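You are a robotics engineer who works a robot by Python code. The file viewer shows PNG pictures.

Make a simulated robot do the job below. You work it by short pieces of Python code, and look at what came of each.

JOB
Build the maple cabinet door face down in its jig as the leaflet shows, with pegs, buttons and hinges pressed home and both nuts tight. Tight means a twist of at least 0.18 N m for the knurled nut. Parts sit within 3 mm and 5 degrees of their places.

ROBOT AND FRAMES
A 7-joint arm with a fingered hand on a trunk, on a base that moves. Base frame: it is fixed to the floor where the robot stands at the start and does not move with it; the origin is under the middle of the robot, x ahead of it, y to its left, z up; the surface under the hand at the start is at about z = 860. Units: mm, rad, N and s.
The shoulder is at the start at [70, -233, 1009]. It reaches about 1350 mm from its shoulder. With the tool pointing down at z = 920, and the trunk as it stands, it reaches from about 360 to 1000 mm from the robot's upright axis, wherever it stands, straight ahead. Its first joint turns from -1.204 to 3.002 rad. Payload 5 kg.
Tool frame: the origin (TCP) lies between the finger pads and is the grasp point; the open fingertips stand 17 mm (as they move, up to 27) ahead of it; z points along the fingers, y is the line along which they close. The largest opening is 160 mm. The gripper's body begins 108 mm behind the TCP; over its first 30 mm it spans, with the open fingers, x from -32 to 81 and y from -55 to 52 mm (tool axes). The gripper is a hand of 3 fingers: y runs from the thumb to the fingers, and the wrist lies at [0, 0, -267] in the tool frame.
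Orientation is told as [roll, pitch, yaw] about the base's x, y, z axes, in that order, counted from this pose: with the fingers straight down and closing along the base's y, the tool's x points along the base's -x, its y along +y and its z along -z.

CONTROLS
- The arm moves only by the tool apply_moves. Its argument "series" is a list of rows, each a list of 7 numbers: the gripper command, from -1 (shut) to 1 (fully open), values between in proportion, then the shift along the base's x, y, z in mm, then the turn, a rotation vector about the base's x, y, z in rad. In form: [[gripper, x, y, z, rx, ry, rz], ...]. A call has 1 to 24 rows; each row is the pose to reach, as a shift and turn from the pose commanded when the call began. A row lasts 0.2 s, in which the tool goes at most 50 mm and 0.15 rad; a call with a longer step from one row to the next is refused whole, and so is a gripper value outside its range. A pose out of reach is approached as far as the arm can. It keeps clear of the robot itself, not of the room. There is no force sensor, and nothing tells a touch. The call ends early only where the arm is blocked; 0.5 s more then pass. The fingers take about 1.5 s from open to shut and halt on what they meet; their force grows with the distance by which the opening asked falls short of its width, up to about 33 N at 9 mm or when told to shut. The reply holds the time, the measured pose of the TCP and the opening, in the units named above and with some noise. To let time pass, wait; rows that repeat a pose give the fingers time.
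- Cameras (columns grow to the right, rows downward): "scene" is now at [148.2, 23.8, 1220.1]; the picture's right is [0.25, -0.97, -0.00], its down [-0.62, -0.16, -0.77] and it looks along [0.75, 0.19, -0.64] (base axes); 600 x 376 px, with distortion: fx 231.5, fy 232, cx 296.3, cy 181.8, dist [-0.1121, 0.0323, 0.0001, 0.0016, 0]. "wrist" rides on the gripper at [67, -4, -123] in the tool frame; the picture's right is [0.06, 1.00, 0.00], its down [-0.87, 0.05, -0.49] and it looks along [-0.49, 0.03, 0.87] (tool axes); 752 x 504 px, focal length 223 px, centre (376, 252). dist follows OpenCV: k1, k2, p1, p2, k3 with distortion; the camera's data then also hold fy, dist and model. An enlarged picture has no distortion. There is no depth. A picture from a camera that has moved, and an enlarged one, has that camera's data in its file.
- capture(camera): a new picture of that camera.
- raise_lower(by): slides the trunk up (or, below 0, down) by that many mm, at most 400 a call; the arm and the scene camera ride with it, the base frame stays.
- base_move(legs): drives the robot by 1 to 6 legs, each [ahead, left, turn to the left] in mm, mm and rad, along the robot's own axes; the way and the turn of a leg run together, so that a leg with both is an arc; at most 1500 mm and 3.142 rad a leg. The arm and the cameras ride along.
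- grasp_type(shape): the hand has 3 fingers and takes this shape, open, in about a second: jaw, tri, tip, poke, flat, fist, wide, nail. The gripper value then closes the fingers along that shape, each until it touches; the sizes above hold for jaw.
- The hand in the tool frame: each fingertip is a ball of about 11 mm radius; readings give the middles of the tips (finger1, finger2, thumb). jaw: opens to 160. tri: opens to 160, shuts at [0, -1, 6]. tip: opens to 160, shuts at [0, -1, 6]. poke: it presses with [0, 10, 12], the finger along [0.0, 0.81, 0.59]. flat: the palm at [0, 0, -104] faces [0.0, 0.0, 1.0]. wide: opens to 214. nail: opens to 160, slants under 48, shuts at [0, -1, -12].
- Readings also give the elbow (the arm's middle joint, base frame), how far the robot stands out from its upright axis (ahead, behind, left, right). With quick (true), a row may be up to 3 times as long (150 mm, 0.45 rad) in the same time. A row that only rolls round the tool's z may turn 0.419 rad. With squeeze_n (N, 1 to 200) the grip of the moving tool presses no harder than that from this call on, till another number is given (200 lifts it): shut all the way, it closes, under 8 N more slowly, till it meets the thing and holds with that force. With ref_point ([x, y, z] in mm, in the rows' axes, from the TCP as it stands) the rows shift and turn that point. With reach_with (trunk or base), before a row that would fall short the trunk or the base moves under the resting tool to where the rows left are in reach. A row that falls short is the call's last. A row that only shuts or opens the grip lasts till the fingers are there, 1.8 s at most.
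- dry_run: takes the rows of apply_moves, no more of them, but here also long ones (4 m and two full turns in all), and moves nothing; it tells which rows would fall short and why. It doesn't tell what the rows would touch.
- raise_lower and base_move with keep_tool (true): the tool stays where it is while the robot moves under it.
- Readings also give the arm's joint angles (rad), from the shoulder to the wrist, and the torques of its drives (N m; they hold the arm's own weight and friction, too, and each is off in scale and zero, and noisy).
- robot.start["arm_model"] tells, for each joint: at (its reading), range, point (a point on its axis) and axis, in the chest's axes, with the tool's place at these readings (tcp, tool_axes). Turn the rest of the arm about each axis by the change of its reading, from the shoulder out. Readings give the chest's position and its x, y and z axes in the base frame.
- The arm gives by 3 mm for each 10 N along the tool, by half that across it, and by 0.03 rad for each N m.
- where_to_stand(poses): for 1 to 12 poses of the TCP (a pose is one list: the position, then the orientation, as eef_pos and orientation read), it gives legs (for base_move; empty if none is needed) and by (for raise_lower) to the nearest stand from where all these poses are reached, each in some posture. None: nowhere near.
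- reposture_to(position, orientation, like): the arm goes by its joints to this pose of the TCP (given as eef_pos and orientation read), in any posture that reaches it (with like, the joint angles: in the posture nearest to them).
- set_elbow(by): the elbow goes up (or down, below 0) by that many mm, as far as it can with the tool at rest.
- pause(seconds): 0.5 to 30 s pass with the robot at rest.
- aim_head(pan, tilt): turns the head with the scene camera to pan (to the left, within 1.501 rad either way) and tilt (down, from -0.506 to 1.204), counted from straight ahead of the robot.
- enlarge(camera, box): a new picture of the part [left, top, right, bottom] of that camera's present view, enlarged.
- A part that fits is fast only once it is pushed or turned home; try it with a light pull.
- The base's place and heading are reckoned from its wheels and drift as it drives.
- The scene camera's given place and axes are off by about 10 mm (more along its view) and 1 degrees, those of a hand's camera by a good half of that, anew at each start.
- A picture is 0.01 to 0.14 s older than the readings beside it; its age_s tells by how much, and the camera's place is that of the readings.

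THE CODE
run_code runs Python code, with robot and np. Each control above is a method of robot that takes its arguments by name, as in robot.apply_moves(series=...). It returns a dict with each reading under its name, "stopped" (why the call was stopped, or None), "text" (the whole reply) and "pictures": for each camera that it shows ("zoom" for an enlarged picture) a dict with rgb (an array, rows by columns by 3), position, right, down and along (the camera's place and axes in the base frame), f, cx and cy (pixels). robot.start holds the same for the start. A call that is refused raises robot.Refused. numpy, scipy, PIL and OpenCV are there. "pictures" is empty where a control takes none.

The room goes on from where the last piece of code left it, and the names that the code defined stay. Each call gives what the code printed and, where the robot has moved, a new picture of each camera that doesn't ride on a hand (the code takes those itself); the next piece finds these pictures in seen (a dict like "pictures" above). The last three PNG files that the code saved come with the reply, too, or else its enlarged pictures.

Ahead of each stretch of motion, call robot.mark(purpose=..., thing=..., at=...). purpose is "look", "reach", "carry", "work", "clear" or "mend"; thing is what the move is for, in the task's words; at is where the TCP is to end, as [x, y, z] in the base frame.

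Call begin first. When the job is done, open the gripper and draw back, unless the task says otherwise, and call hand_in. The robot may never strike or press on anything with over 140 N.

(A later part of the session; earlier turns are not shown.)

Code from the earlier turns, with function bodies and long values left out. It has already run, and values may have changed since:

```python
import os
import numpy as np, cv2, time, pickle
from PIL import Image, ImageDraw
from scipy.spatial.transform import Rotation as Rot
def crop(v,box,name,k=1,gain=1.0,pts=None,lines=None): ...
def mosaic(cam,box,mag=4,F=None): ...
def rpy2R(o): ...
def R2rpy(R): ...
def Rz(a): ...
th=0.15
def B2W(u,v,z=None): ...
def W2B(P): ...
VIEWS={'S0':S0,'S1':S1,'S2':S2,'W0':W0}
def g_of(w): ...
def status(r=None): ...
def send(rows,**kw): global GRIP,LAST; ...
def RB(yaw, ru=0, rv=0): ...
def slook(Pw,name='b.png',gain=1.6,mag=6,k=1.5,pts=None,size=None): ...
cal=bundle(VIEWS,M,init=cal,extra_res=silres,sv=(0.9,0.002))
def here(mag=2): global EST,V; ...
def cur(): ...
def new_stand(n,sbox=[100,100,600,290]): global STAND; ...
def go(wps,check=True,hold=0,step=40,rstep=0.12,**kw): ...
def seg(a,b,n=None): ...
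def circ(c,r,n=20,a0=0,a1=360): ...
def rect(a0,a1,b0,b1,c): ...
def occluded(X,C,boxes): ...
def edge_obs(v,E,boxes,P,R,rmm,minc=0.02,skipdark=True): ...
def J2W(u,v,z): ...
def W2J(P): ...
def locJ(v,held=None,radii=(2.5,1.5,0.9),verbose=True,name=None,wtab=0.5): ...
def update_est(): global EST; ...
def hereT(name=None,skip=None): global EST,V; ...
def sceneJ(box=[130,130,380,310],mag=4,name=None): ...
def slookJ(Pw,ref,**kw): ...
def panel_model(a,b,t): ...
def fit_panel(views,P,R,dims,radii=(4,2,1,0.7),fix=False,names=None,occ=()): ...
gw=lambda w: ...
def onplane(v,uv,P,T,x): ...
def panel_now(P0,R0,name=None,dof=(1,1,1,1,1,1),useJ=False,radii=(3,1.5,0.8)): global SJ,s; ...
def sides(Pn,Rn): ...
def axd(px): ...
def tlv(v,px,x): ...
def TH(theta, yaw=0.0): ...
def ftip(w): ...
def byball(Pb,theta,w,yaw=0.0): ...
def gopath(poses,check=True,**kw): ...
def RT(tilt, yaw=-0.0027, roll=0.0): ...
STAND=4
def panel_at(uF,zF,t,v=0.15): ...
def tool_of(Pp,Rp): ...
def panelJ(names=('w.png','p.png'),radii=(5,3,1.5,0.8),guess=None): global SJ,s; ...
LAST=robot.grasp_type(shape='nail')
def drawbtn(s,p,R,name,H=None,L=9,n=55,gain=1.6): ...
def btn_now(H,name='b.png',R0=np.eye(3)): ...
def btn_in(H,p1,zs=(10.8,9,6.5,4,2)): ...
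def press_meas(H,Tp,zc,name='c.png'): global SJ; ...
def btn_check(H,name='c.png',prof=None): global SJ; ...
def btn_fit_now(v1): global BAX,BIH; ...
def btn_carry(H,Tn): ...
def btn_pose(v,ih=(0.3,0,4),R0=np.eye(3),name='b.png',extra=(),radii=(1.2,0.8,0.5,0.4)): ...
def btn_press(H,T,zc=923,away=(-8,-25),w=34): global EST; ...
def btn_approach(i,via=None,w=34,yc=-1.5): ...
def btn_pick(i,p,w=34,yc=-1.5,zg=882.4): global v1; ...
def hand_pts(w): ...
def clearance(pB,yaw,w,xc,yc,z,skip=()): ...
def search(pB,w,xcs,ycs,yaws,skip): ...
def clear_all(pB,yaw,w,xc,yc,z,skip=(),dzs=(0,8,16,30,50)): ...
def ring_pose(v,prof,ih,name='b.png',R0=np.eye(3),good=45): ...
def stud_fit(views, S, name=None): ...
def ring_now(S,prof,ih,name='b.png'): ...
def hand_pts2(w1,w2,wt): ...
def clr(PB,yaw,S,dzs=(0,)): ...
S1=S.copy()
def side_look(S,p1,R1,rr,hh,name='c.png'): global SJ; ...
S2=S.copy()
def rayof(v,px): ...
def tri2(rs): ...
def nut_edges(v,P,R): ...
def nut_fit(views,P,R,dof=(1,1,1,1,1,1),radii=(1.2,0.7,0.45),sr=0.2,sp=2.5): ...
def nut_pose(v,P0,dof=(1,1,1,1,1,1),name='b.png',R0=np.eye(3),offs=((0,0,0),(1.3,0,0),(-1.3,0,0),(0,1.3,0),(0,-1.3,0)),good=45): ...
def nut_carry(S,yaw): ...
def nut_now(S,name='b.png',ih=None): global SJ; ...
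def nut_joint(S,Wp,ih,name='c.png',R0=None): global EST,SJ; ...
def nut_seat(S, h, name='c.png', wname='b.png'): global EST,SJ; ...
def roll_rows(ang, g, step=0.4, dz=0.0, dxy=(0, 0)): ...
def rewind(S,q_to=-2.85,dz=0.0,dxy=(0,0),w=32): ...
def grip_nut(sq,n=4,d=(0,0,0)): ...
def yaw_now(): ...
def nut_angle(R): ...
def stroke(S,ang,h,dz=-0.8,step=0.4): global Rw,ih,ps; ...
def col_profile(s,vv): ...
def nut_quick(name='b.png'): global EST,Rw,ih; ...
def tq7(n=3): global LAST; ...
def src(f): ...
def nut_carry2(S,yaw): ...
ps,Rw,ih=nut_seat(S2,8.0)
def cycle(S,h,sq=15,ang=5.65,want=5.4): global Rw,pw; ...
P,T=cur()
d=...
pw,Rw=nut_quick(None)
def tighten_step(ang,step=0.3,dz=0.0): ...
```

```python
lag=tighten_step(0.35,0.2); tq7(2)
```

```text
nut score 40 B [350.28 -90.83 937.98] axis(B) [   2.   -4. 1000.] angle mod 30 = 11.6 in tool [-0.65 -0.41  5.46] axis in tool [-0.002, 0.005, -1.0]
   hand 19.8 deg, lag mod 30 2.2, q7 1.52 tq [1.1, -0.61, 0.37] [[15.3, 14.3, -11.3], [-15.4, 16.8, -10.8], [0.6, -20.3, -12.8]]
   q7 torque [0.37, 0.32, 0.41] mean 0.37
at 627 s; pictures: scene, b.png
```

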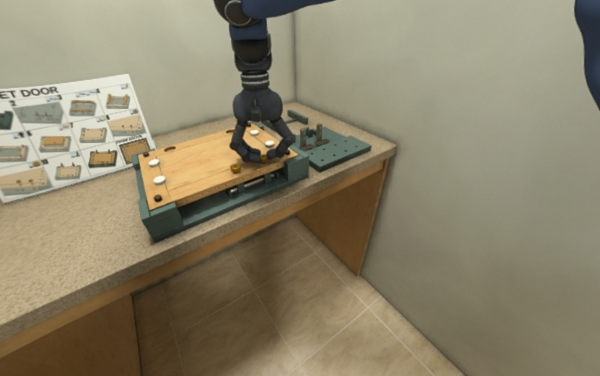

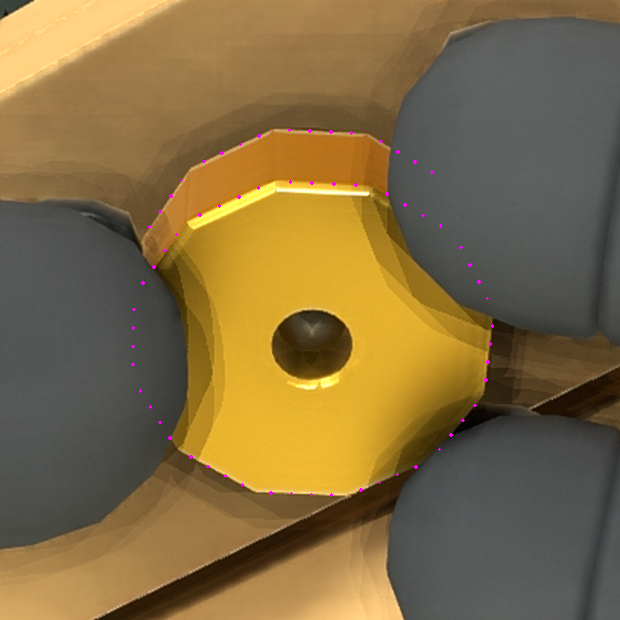

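```python
s=slook(B2W(445,-328,895),'a.png',gain=1.8,mag=6,k=1.8)
z1=robot.enlarge(camera='scene',box=[85,125,160,175]); Image.fromarray(z1['pictures']['zoom']['rgb']).resize((1000,667),Image.LANCZOS).save('b.png')
z1=robot.enlarge(camera='scene',box=[60,100,160,190]); Image.fromarray(z1['pictures']['zoom']['rgb']).save('c.png')
print(VIEWS.keys())
```

```text
dict_keys(['S0', 'S1', 'S2', 'W0', 'S3', 'W1', 'W2', 'S4', 'W3', 'S5', 'W4', 'W7'])
at 627 s; pictures: a.png, b.png, c.png
```

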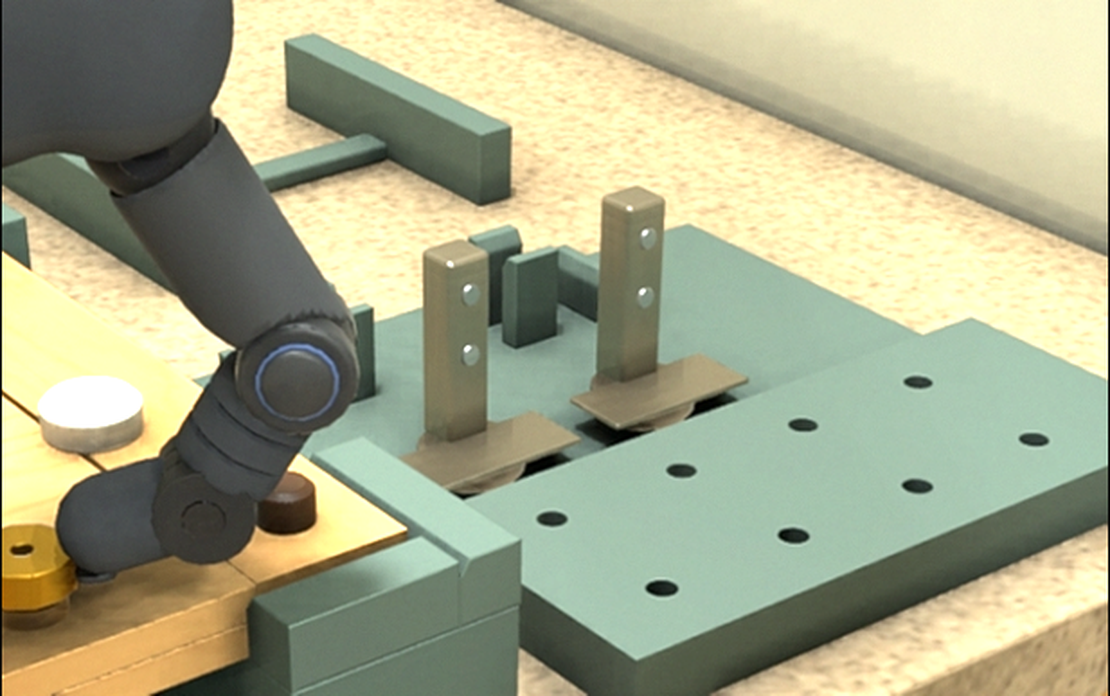

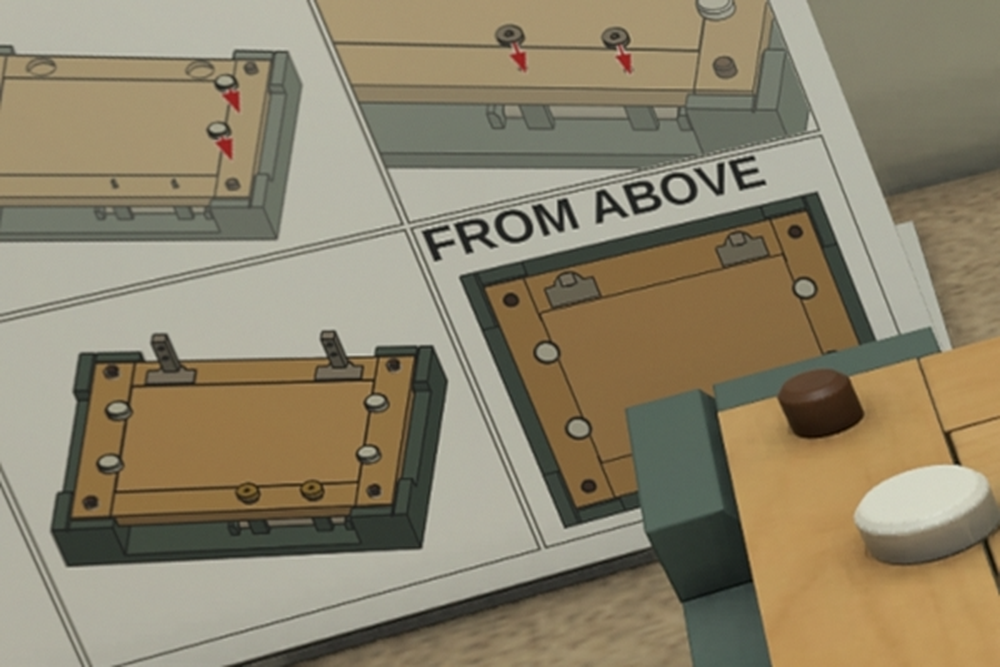

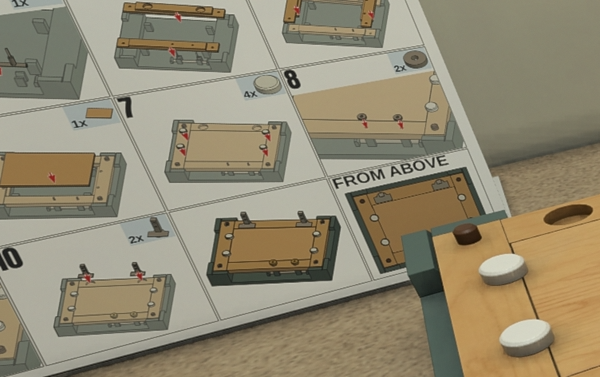

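```python
CL=J2W(122.9,100.45,20); CR=J2W(122.9,-99.55,20); H1=B2W(450.3,-293.3,0); H2=B2W(450.3,-363.5,0)
print(W2B(CL),W2B(CR))
def dryp(poses,du=0,dv=0):
    P0=np.array(LAST['eef_pos']); R0=rpy2R(LAST['orientation'])
    rows=[[0.0,*map(float,p-B2W(du,dv,0)-P0),*map(float,Rot.from_matrix(t@R0.T).as_rotvec())] for p,t in poses]
    t=robot.dry_run(series=rows)['text']; return 'ok' if 'every row is in reach' in t else t.split('\n')[0][:150]
EST=None; P,T=cur(); status()
for yaw in (0,1.57,-1.57):
    Ty=RB(yaw)
    for du in (0,40,80,120,160):
        z=lambda A,h:A*[1,1,0]+[0,0,h]
        print(yaw,du,dryp([(z(P,990)+B2W(du,0,0),T),(z(H1,990),Ty),(z(H1,930),Ty),(z(H1,1030),Ty),(z(CL,1030)+B2W(10,0,0),Ty),(z(CL,970)+B2W(10,0,0),Ty)],du))
```

```text
[596.17 101.87 933.  ] [595.63 -98.13 933.  ]
t 627.1 B [344.44 -89.17 944.  ] rpy [0.006, 0.002] yaw-th -0.579 w 11.2 q [ 2.32  0.18 -1.92  1.79 -1.2   0.68  1.52] elbowB [ -39. -298. 1382.] stop None
   tips [[15.3, 14.3, -11.3], [-15.4, 16.8, -10.8], [0.6, -20.3, -12.8]] tq [52.4, 4.03, 21.16, -12.38, 1.49, -0.56, 0.41] chest z 1008.4
0 0 would fall short: row 5, 6 (row 5: the arm would meet the robot's body; short by 152.0 mm and 0.0 rad; the last pose is in reach with the trunk moved 
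0 40 would fall short: row 5, 6 (row 5: the arm would meet the robot's body; short by 90.0 mm and 0.0 rad; the last pose is in reach with the trunk moved b
0 80 would fall short: row 5 (row 5: the arm would meet the robot's body; short by 43.0 mm and 0.0 rad; another posture of the arm reaches the last pose; w
0 120 ok
0 160 ok
1.57 0 would fall short: row 5, 6 (row 5: the arm would meet the robot's body; short by 152.0 mm and 0.0 rad; no clear posture reaches the last pose from her
1.57 40 would fall short: row 5, 6 (row 5: the arm would meet the robot's body; short by 93.0 mm and 0.0 rad; the last pose is in reach with the trunk moved b
1.57 80 would fall short: row 5 (row 5: the arm would meet the robot's body; short by 45.0 mm and 0.0 rad; another posture of the arm reaches the last pose; w
1.57 120 ok
1.57 160 ok
-1.57 0 would fall short: row 5, 6 (row 5: the arm would meet the robot's body; short by 140.0 mm and 0.0 rad; no clear posture reaches the last pose from her
-1.57 40 would fall short: row 5, 6 (row 5: the arm would meet the robot's body; short by 82.0 mm and 0.0 rad; the last pose is in reach with the trunk moved b
-1.57 80 would fall short: row 5 (row 5: the arm would meet the robot's body; short by 22.0 mm and 0.0 rad; another posture of the arm reaches the last pose; w
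-1.57 120 ok
-1.57 160 ok
at 627 s; pictures: scene
```

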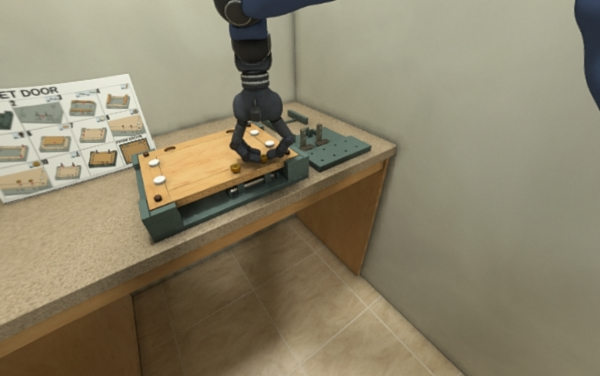

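```python
SJ=sceneJ([130,100,380,250]); HS4=slookJ(B2W(445,-328,895),SJ); 
P,T=cur()
robot.mark(purpose='clear',thing='second knurled nut',at=[float(P[0]),float(P[1]),1020.])
send([[g_of(33),0,0,0,0,0,0]],squeeze_n=200); print(LAST['joint torques'])
EST=None; P,T=cur(); y0=R2rpy(T)[2]-th
go([(P+[0,0,22],T,g_of(36),16),(P+B2W(0,-25,52),RB(y0+0.25),g_of(70),26),(P+B2W(-10,-80,76),RB(0),g_of(130),36)],rstep=0.14)
SJ=sceneJ([130,100,380,250]); s=slookJ((S1+S2)/2,SJ)
for S_,a_ in ((S1,4.8),(S2,11.6)):
    r=nut_fit([s],S_+[0,0,5],Rz(np.radians(a_)+th),dof=(0,1,1,0,0,0),radii=(1.2,0.8,0.5)); print('nut - stud',W2J(r[0])-W2J(S_),r[2])
crop(s,[0,0,s.img.shape[1],s.img.shape[0]],'a.png',1.8,gain=1.6)
```

```text
locJ scene n 715 med 0.23 table 250 0.10 adj [ 0.24 -1.59  0.21  0.57  0.17  0.8 ] sd [0.13 0.18 0.14 0.13 0.13 0.21]
[54.88, 6.47, 20.25, -11.07, 0.29, -0.15, -0.06]
t 630.3 B [ 334.35 -167.34 1019.  ] rpy [-0.005, -0.001] yaw-th -0.003 w 111.5 q [ 2.47  0.21 -2.08  1.71 -1.19  0.82  0.76] elbowB [ -99. -280. 1433.] stop None
   tips [[14.8, 70.5, 6.2], [-14.7, 71.2, 6.1], [0.4, -70.7, 4.9]] tq [53.73, 5.03, 17.14, -13.1, 0.2, -0.21, 0.08] chest z 1009.3
   locJ scene n 759 med 0.25 table 253 0.10 adj [-0.09 -2.22  0.51  0.71  0.27  1.15] sd [0.14 0.19 0.14 0.13 0.13 0.21]
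nut - stud [0.01 0.08 5.13] 33.94371677418723
nut - stud [0.01 0.05 4.73] 27.00827550083143
at 631 s; pictures: scene, a.png
```

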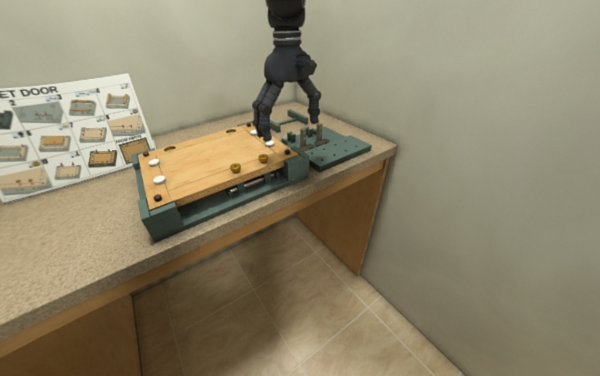

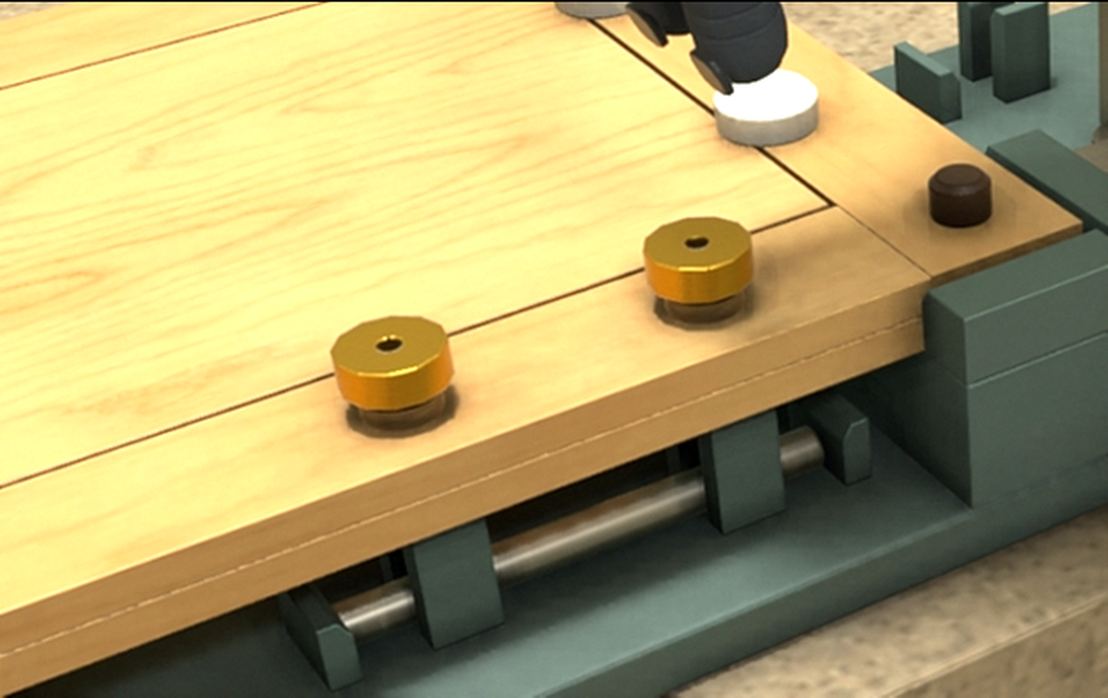

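```python
here(); locJ(V); update_est()
def wlook(Pw,size=(125,84),mag=6,ref=None):
    ref=ref or V
    c=ref.R@(np.asarray(Pw)-ref.pos); uv=np.array([376+223*c[0]/c[2],252+223*c[1]/c[2]])
    box=[max(0,uv[0]-size[0]/2),max(0,uv[1]-size[1]/2),min(752,uv[0]+size[0]/2),min(504,uv[1]+size[1]/2)]
    v=mosaic('wrist',box,mag); v.stand=STAND; v.tips=np.array(LAST['fingertips']); v.pos=ref.pos.copy(); v.R=ref.R.copy(); return v
HW0=wlook(B2W(445,-328,900),size=(180,150),mag=5); crop(HW0,[0,0,HW0.img.shape[1],HW0.img.shape[0]],'a.png',1.2,gain=1.5)
P,T=cur()
robot.mark(purpose='reach',thing='first hinge',at=[float(x) for x in B2W(450.3,-293.3,930)])
LAST=robot.grasp_type(shape='jaw'); GRIP=1.0
hd=LAST['robot x, y, heading'][2]; leg=Rz(-hd)@B2W(160,0,0); print(leg)
LAST=robot.base_move(legs=[[float(leg[0]),float(leg[1]),0.0]]); print(LAST['text'])
```

```text
loc n=604 med 0.32 adj [-0.57 -0.54  0.28  1.52  0.88 -1.25] sd [0.07 0.1  0.06 0.12 0.15 0.13]
   HERE B [ 339.26 -169.26 1019.12] tilt [-3.8 -0.8] yaw-th -0.0018
   locJ wrist n 562 med 0.25 table 604 0.33 adj [-0.4  -2.32  0.19  3.18  0.98  1.07] sd [0.09 0.1  0.08 0.19 0.21 0.27]
   HERE(J) [-133.36 -172.78  106.05] tilt [-2.1 -0.9] yaw-J 0.0033
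[125.81  98.86   0.  ]
clock: 633.2
eef_pos: [520.3, -92.5, 1018.9]
orientation: [-0.007, 0.001, 0.145]
width: 158.6
shape: jaw
fingertips: [[15.4, 91.3, 6.0], [-15.4, 90.9, 6.2], [0.1, -92.1, 5.3]]
joint angles: [2.473, 0.213, -2.075, 1.707, -1.187, 0.824, 0.764]
joint torques: [54.28, 5.68, 18.09, -13.48, 0.15, -0.18, 0.0]
elbow: [105.2, -265.5, 1434.4]
trunk travel left (down, up): [-399.0, 541.0]
robot x, y, heading: [-107.8, 221.8, -0.515]
stands out: [777.0, 280.0, 280.0, 407.0]
chest position: [-104.4, 219.7, 1007.9]
chest axes: [[0.8702, -0.4927, -0.0046], [0.4927, 0.8702, 0.0017], [0.0032, -0.0038, 1.0]]
head pan, tilt: [0.052, 0.621]
at 633 s; pictures: scene, a.png
```

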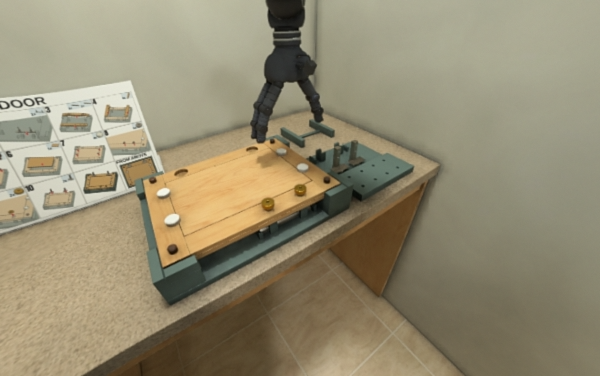

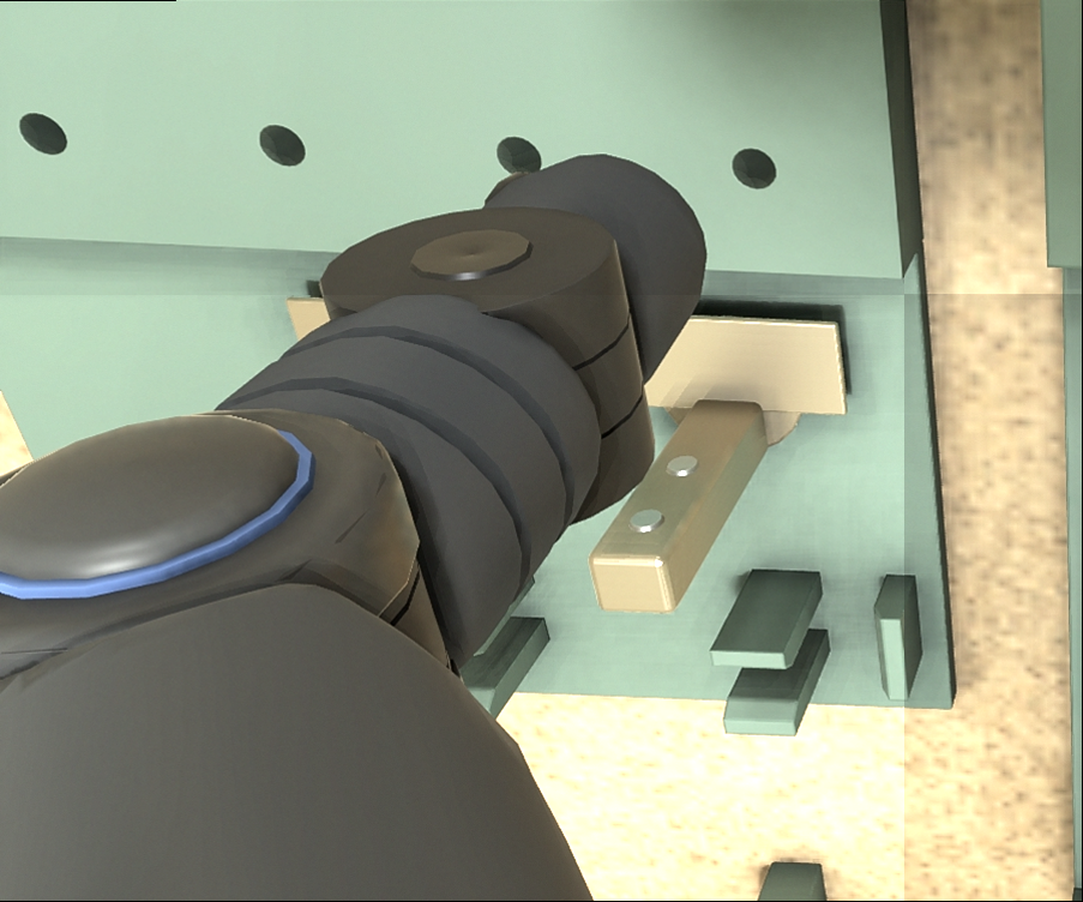

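```python
EST=None
sv,wv=new_stand(5,sbox=[30,110,440,340]); print(cal['stand'])
SJ=sceneJ([130,130,380,310]); here(); locJ(V); update_est()
HS5=slookJ(B2W(445,-328,895),SJ); crop(HS5,[0,0,HS5.img.shape[1],HS5.img.shape[0]],'a.png',1.8,gain=1.7)
HW1=wlook(B2W(445,-328,900),size=(180,150),mag=5); crop(HW1,[0,0,HW1.img.shape[1],HW1.img.shape[0]],'b.png',1.2,gain=1.5)
CW=wlook(CR,size=(180,150),mag=5); crop(CW,[0,0,CW.img.shape[1],CW.img.shape[0]],'c.png',1.0,gain=1.2)
```

```text
scene 117 [-1.87 -2.22  0.63] 0.07539157813128838
wrist 332 [-1.31 -0.44 -1.2 ] 0.1980312764618013
{0: array([-1.07,  2.13,  0.  ]), 2: array([1.29, 3.65, 0.01]), 3: array([-0.85,  0.17,  0.  ]), 4: array([3.95, 1.35, 0.  ]), 5: array([ 2.31, -0.16,  0.  ])}
   locJ scene n 738 med 0.26 table 252 0.06 adj [-0.21 -1.9   0.47  0.76  0.57  1.39] sd [0.11 0.16 0.14 0.18 0.16 0.21]
   loc n=753 med 0.18 adj [ 0.18  0.23  0.94  1.16  1.62 -0.18] sd [0.09 0.12 0.06 0.13 0.2  0.16]
   HERE B [ 503.04 -170.27 1018.25] tilt [-3.8  1.2] yaw-th -0.0008
   locJ wrist n 415 med 0.26 table 753 0.24 adj [ 0.32 -1.27  1.    2.83  1.87  1.73] sd [0.1  0.07 0.08 0.2  0.28 0.24]
   HERE(J) [  30.41 -173.08  105.31] tilt [-2.2  1.2] yaw-J 0.0039
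at 633 s; pictures: a.png, b.png, c.png
```

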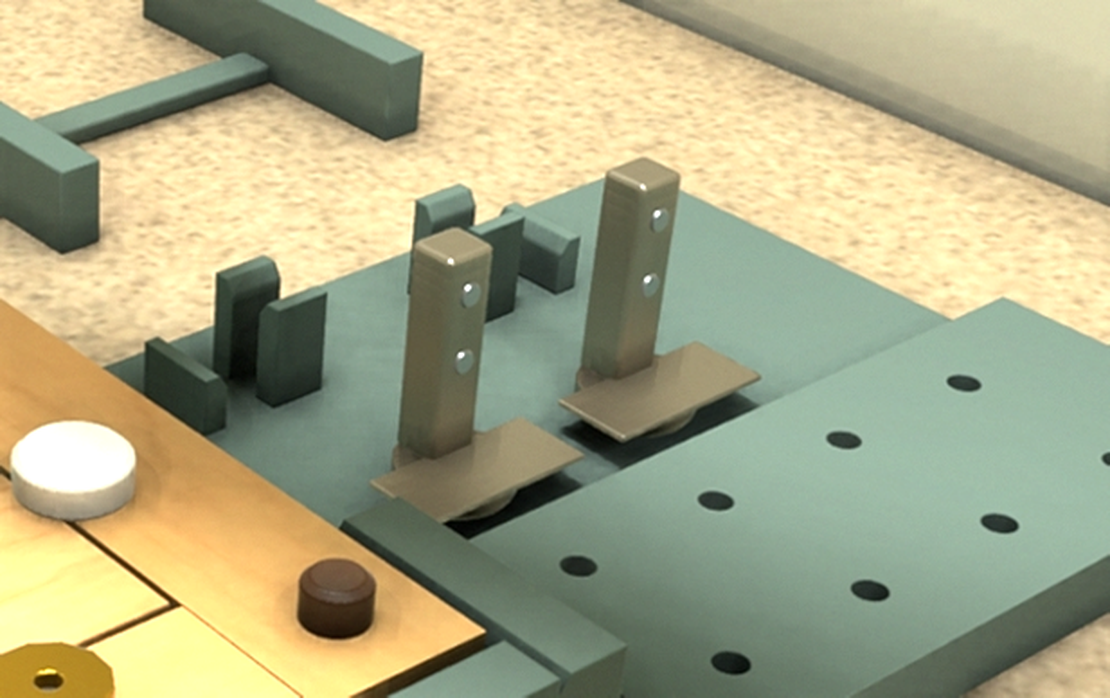

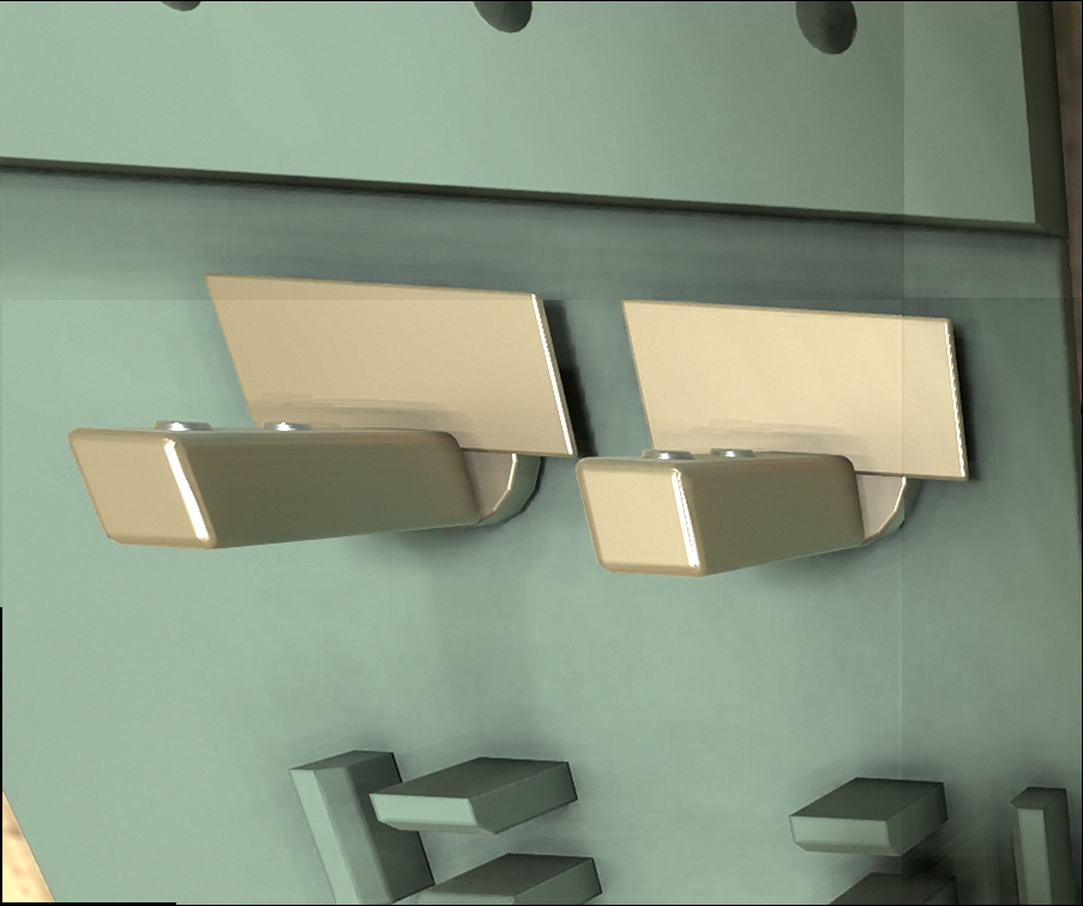

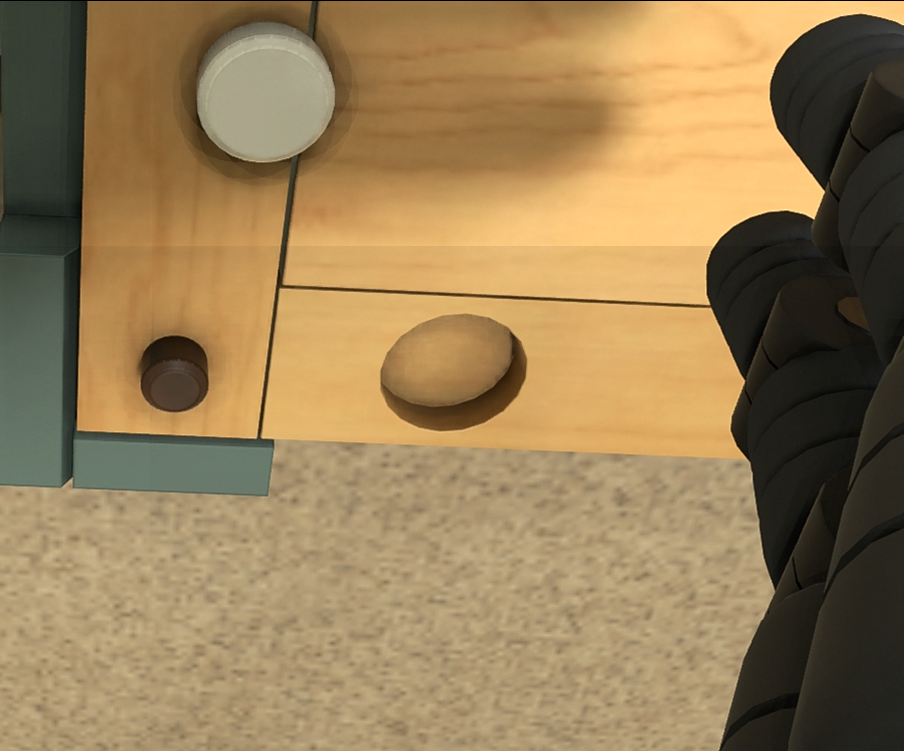

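```python
HW1b=wlook(B2W(445,-283,880),size=(70,50),mag=10); crop(HW1b,[0,0,HW1b.img.shape[1],HW1b.img.shape[0]],'a.png',1.5,gain=1.5)
uv=HS5.proj(B2W(440,-363,875)[None])[0].astype(int); crop(HS5,[uv[0]-75,uv[1]-50,uv[0]+75,uv[1]+40],'b.png',7,gain=2.2)
uv=HS4.proj(B2W(440,-363,875)[None])[0].astype(int); crop(HS4,[uv[0]-65,uv[1]-45,uv[0]+65,uv[1]+35],'c.png',8,gain=2.2)
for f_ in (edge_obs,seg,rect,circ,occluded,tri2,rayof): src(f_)
```

```text
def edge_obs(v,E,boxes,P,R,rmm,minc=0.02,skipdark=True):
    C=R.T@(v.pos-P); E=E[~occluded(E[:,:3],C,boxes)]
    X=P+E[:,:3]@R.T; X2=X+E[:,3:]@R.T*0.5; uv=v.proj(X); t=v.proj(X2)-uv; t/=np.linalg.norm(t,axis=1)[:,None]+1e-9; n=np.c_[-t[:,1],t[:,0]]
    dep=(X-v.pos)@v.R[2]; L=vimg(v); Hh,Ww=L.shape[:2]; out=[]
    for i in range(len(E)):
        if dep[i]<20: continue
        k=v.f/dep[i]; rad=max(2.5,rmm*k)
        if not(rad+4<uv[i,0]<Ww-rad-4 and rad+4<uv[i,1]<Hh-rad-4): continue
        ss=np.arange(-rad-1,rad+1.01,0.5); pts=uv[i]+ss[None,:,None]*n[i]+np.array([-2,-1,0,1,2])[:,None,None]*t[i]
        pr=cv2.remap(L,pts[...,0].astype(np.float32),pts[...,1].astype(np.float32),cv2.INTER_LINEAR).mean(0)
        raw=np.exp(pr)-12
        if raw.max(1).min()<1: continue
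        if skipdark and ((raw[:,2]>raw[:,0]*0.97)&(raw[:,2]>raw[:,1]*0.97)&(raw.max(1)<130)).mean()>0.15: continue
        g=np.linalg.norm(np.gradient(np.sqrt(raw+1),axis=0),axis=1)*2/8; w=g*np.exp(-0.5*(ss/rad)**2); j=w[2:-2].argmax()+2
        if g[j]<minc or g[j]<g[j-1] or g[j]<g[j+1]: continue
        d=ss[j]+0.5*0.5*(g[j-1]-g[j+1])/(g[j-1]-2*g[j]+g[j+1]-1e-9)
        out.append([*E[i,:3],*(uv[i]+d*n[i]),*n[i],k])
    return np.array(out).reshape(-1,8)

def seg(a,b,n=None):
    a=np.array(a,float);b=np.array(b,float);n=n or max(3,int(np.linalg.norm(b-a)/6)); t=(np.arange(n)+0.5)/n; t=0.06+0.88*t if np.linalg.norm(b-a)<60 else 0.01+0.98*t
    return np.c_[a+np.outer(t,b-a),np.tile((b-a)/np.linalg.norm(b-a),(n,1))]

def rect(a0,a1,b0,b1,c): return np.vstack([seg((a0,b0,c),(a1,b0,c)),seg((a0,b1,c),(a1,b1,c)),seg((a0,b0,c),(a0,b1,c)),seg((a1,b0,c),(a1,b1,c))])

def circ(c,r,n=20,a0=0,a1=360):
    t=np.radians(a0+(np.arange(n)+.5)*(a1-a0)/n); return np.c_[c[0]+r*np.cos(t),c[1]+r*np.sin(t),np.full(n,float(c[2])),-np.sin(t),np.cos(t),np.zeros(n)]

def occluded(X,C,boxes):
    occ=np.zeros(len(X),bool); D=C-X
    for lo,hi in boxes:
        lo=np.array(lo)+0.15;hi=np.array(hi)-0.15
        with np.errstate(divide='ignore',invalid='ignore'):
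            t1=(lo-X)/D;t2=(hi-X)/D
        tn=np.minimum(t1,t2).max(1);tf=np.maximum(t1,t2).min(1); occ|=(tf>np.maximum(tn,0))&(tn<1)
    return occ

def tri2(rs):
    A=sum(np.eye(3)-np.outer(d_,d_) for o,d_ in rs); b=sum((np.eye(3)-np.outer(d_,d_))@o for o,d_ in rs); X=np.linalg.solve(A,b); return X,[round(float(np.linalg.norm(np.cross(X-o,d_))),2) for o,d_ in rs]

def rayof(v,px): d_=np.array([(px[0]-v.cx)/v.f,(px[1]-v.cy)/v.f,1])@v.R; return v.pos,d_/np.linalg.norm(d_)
at 633 s; pictures: a.png, b.png, c.png
```

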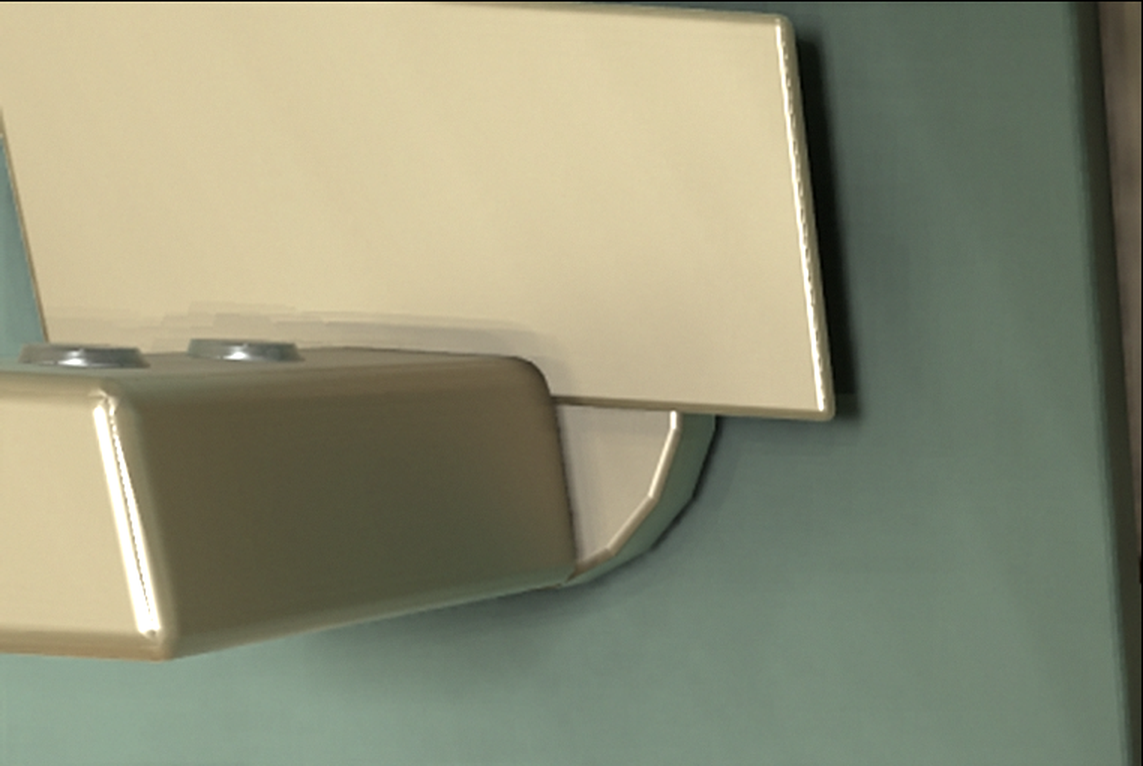

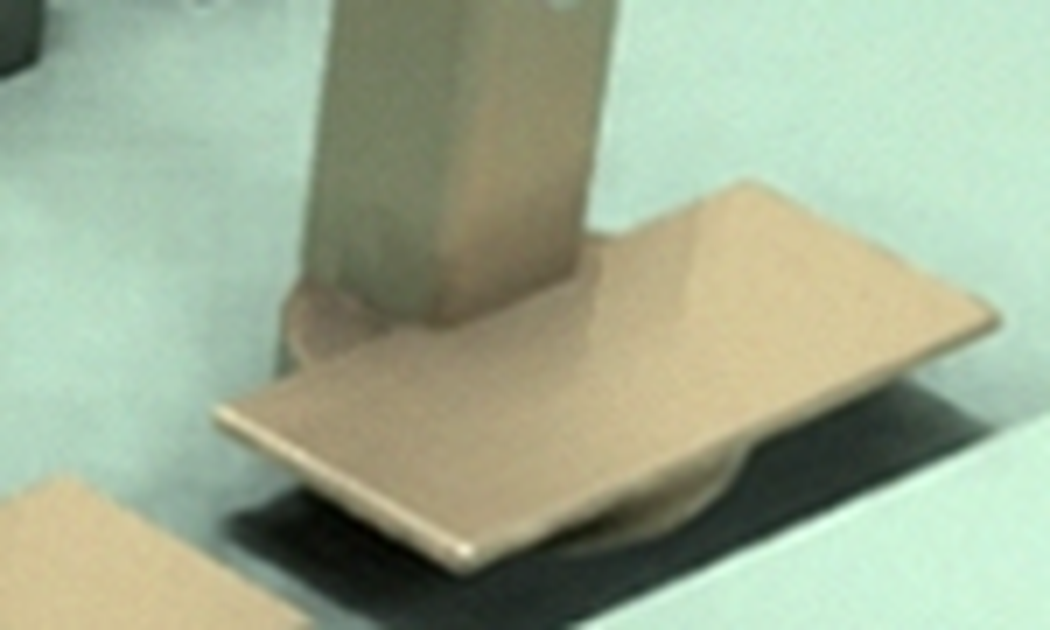

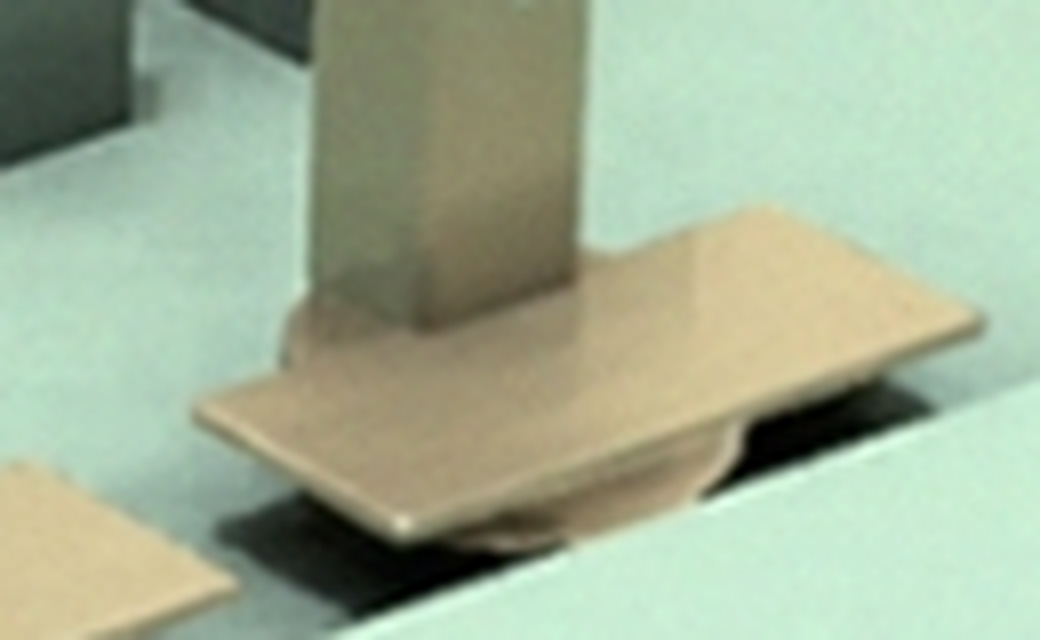

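```python
def sil_box(lo,hi,rr,C,sp=2.0,zmin=-1e9):
    lo=np.array(lo,float);hi=np.array(hi,float);a=lo+rr;b=hi-rr;E=[]
    for k in range(3):
        i,j=[(1,2),(0,2),(0,1)][k]
        for si in (0,1):
            for sj in (0,1):
                fi=(C[i]>hi[i]) if si else (C[i]<lo[i]); fj=(C[j]>hi[j]) if sj else (C[j]<lo[j])
                if fi==fj or hi[k]-lo[k]<4: continue
                n=max(3,int((hi[k]-lo[k]-2*rr-1)/sp)); e=np.eye(3)[k]; o=np.zeros(3); o[i]=1 if si else -1; o[j]=1 if sj else -1
                for f in (np.arange(n)+.5)/n:
                    p=np.zeros(3); p[k]=a[k]+0.5+f*(b[k]-a[k]-1); p[i]=(b if si else a)[i]; p[j]=(b if sj else a)[j]
                    nn=np.cross(e,C-p); nn/=np.linalg.norm(nn); nn*=np.sign(nn@o); q=p+rr*nn
                    E.append([*q,*e])
    E=np.array(E).reshape(-1,6); return E
HP=dict(x0=-19.5,x1=4.8,hl=28,zp=11.0,tp=1.6,px=9.3,hw=8,zt=70.6,r=17.3,zc=9.5)
def hinge_edges(C,h=None,cup=True,bottom=True):
    h=h or HP; post=((h['px']-h['hw'],-h['hw'],h['zc']),(h['px']+h['hw'],h['hw'],h['zt'])); plate=((h['x0'],-h['hl'],h['zp']-h['tp']),(h['x1'],h['hl'],h['zp']))
    Ep=sil_box(*post,1.8,C); El=sil_box(*plate,0.55,C); a=np.degrees(np.arctan2(C[1],C[0]))
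    E=[Ep,El]; kind=[np.zeros(len(Ep)),np.ones(len(El))]
    if cup:
        Ec=circ((0,0,h['zc']-0.2),h['r'],24,a+95,a+265); E.append(Ec); kind.append(np.full(len(Ec),2))
        if bottom: Ec=circ((0,0,0.3),h['r'],24,a-82,a+82); E.append(Ec); kind.append(np.full(len(Ec),3))
    E=np.vstack(E); kind=np.concatenate(kind)
    g=lambda b,m:(np.array(b[0])-m,np.array(b[1])+m)
    ok=np.ones(len(E),bool)
    ok&=~((kind==0)&(E[:,2]<h['zp']+1.5))
    ok&=~((kind!=0)&occluded(E[:,:3],C,[g(post,0.6)]))
    ok&=~((kind>=2)&occluded(E[:,:3],C,[g(plate,0.6)]))
    return E,ok,kind
def hinge_draw(views,poses,name,h=None,W=560):
    ims=[]
    for v in views:
        U=[]
        for P,R in poses:
            E,ok,_=hinge_edges(R.T@(v.pos-P),h); U.append(v.proj(P+E[ok,:3]@R.T))
        uv=np.vstack(U); c=(uv.min(0)+uv.max(0))/2; hh=(uv.max(0)-uv.min(0)).max()*0.56+6; lo=(c-hh).astype(int); k=W/int(2*hh); im=crop(v,[*lo,*(lo+int(2*hh))],'_t.png',k,1.5); dr=ImageDraw.Draw(im)
        for a in (uv-lo+.5)*k: dr.ellipse([a[0]-1,a[1]-1,a[0]+1,a[1]+1],fill=(255,0,255))
        ims.append(im)
    os.remove('_t.png'); o=Image.new('RGB',(W*len(ims),W)); [o.paste(im,(W*i,0)) for i,im in enumerate(ims)]; o.save(name)
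HPOSE=[(B2W(441,-293.3,867),Rz(th)),(B2W(441,-363.5,867),Rz(th))]
hinge_draw([HW1],HPOSE,'a.png',W=1100); hinge_draw([HS5,HS4],HPOSE,'b.png',W=700)
```

```text
at 633 s; pictures: a.png, b.png
```

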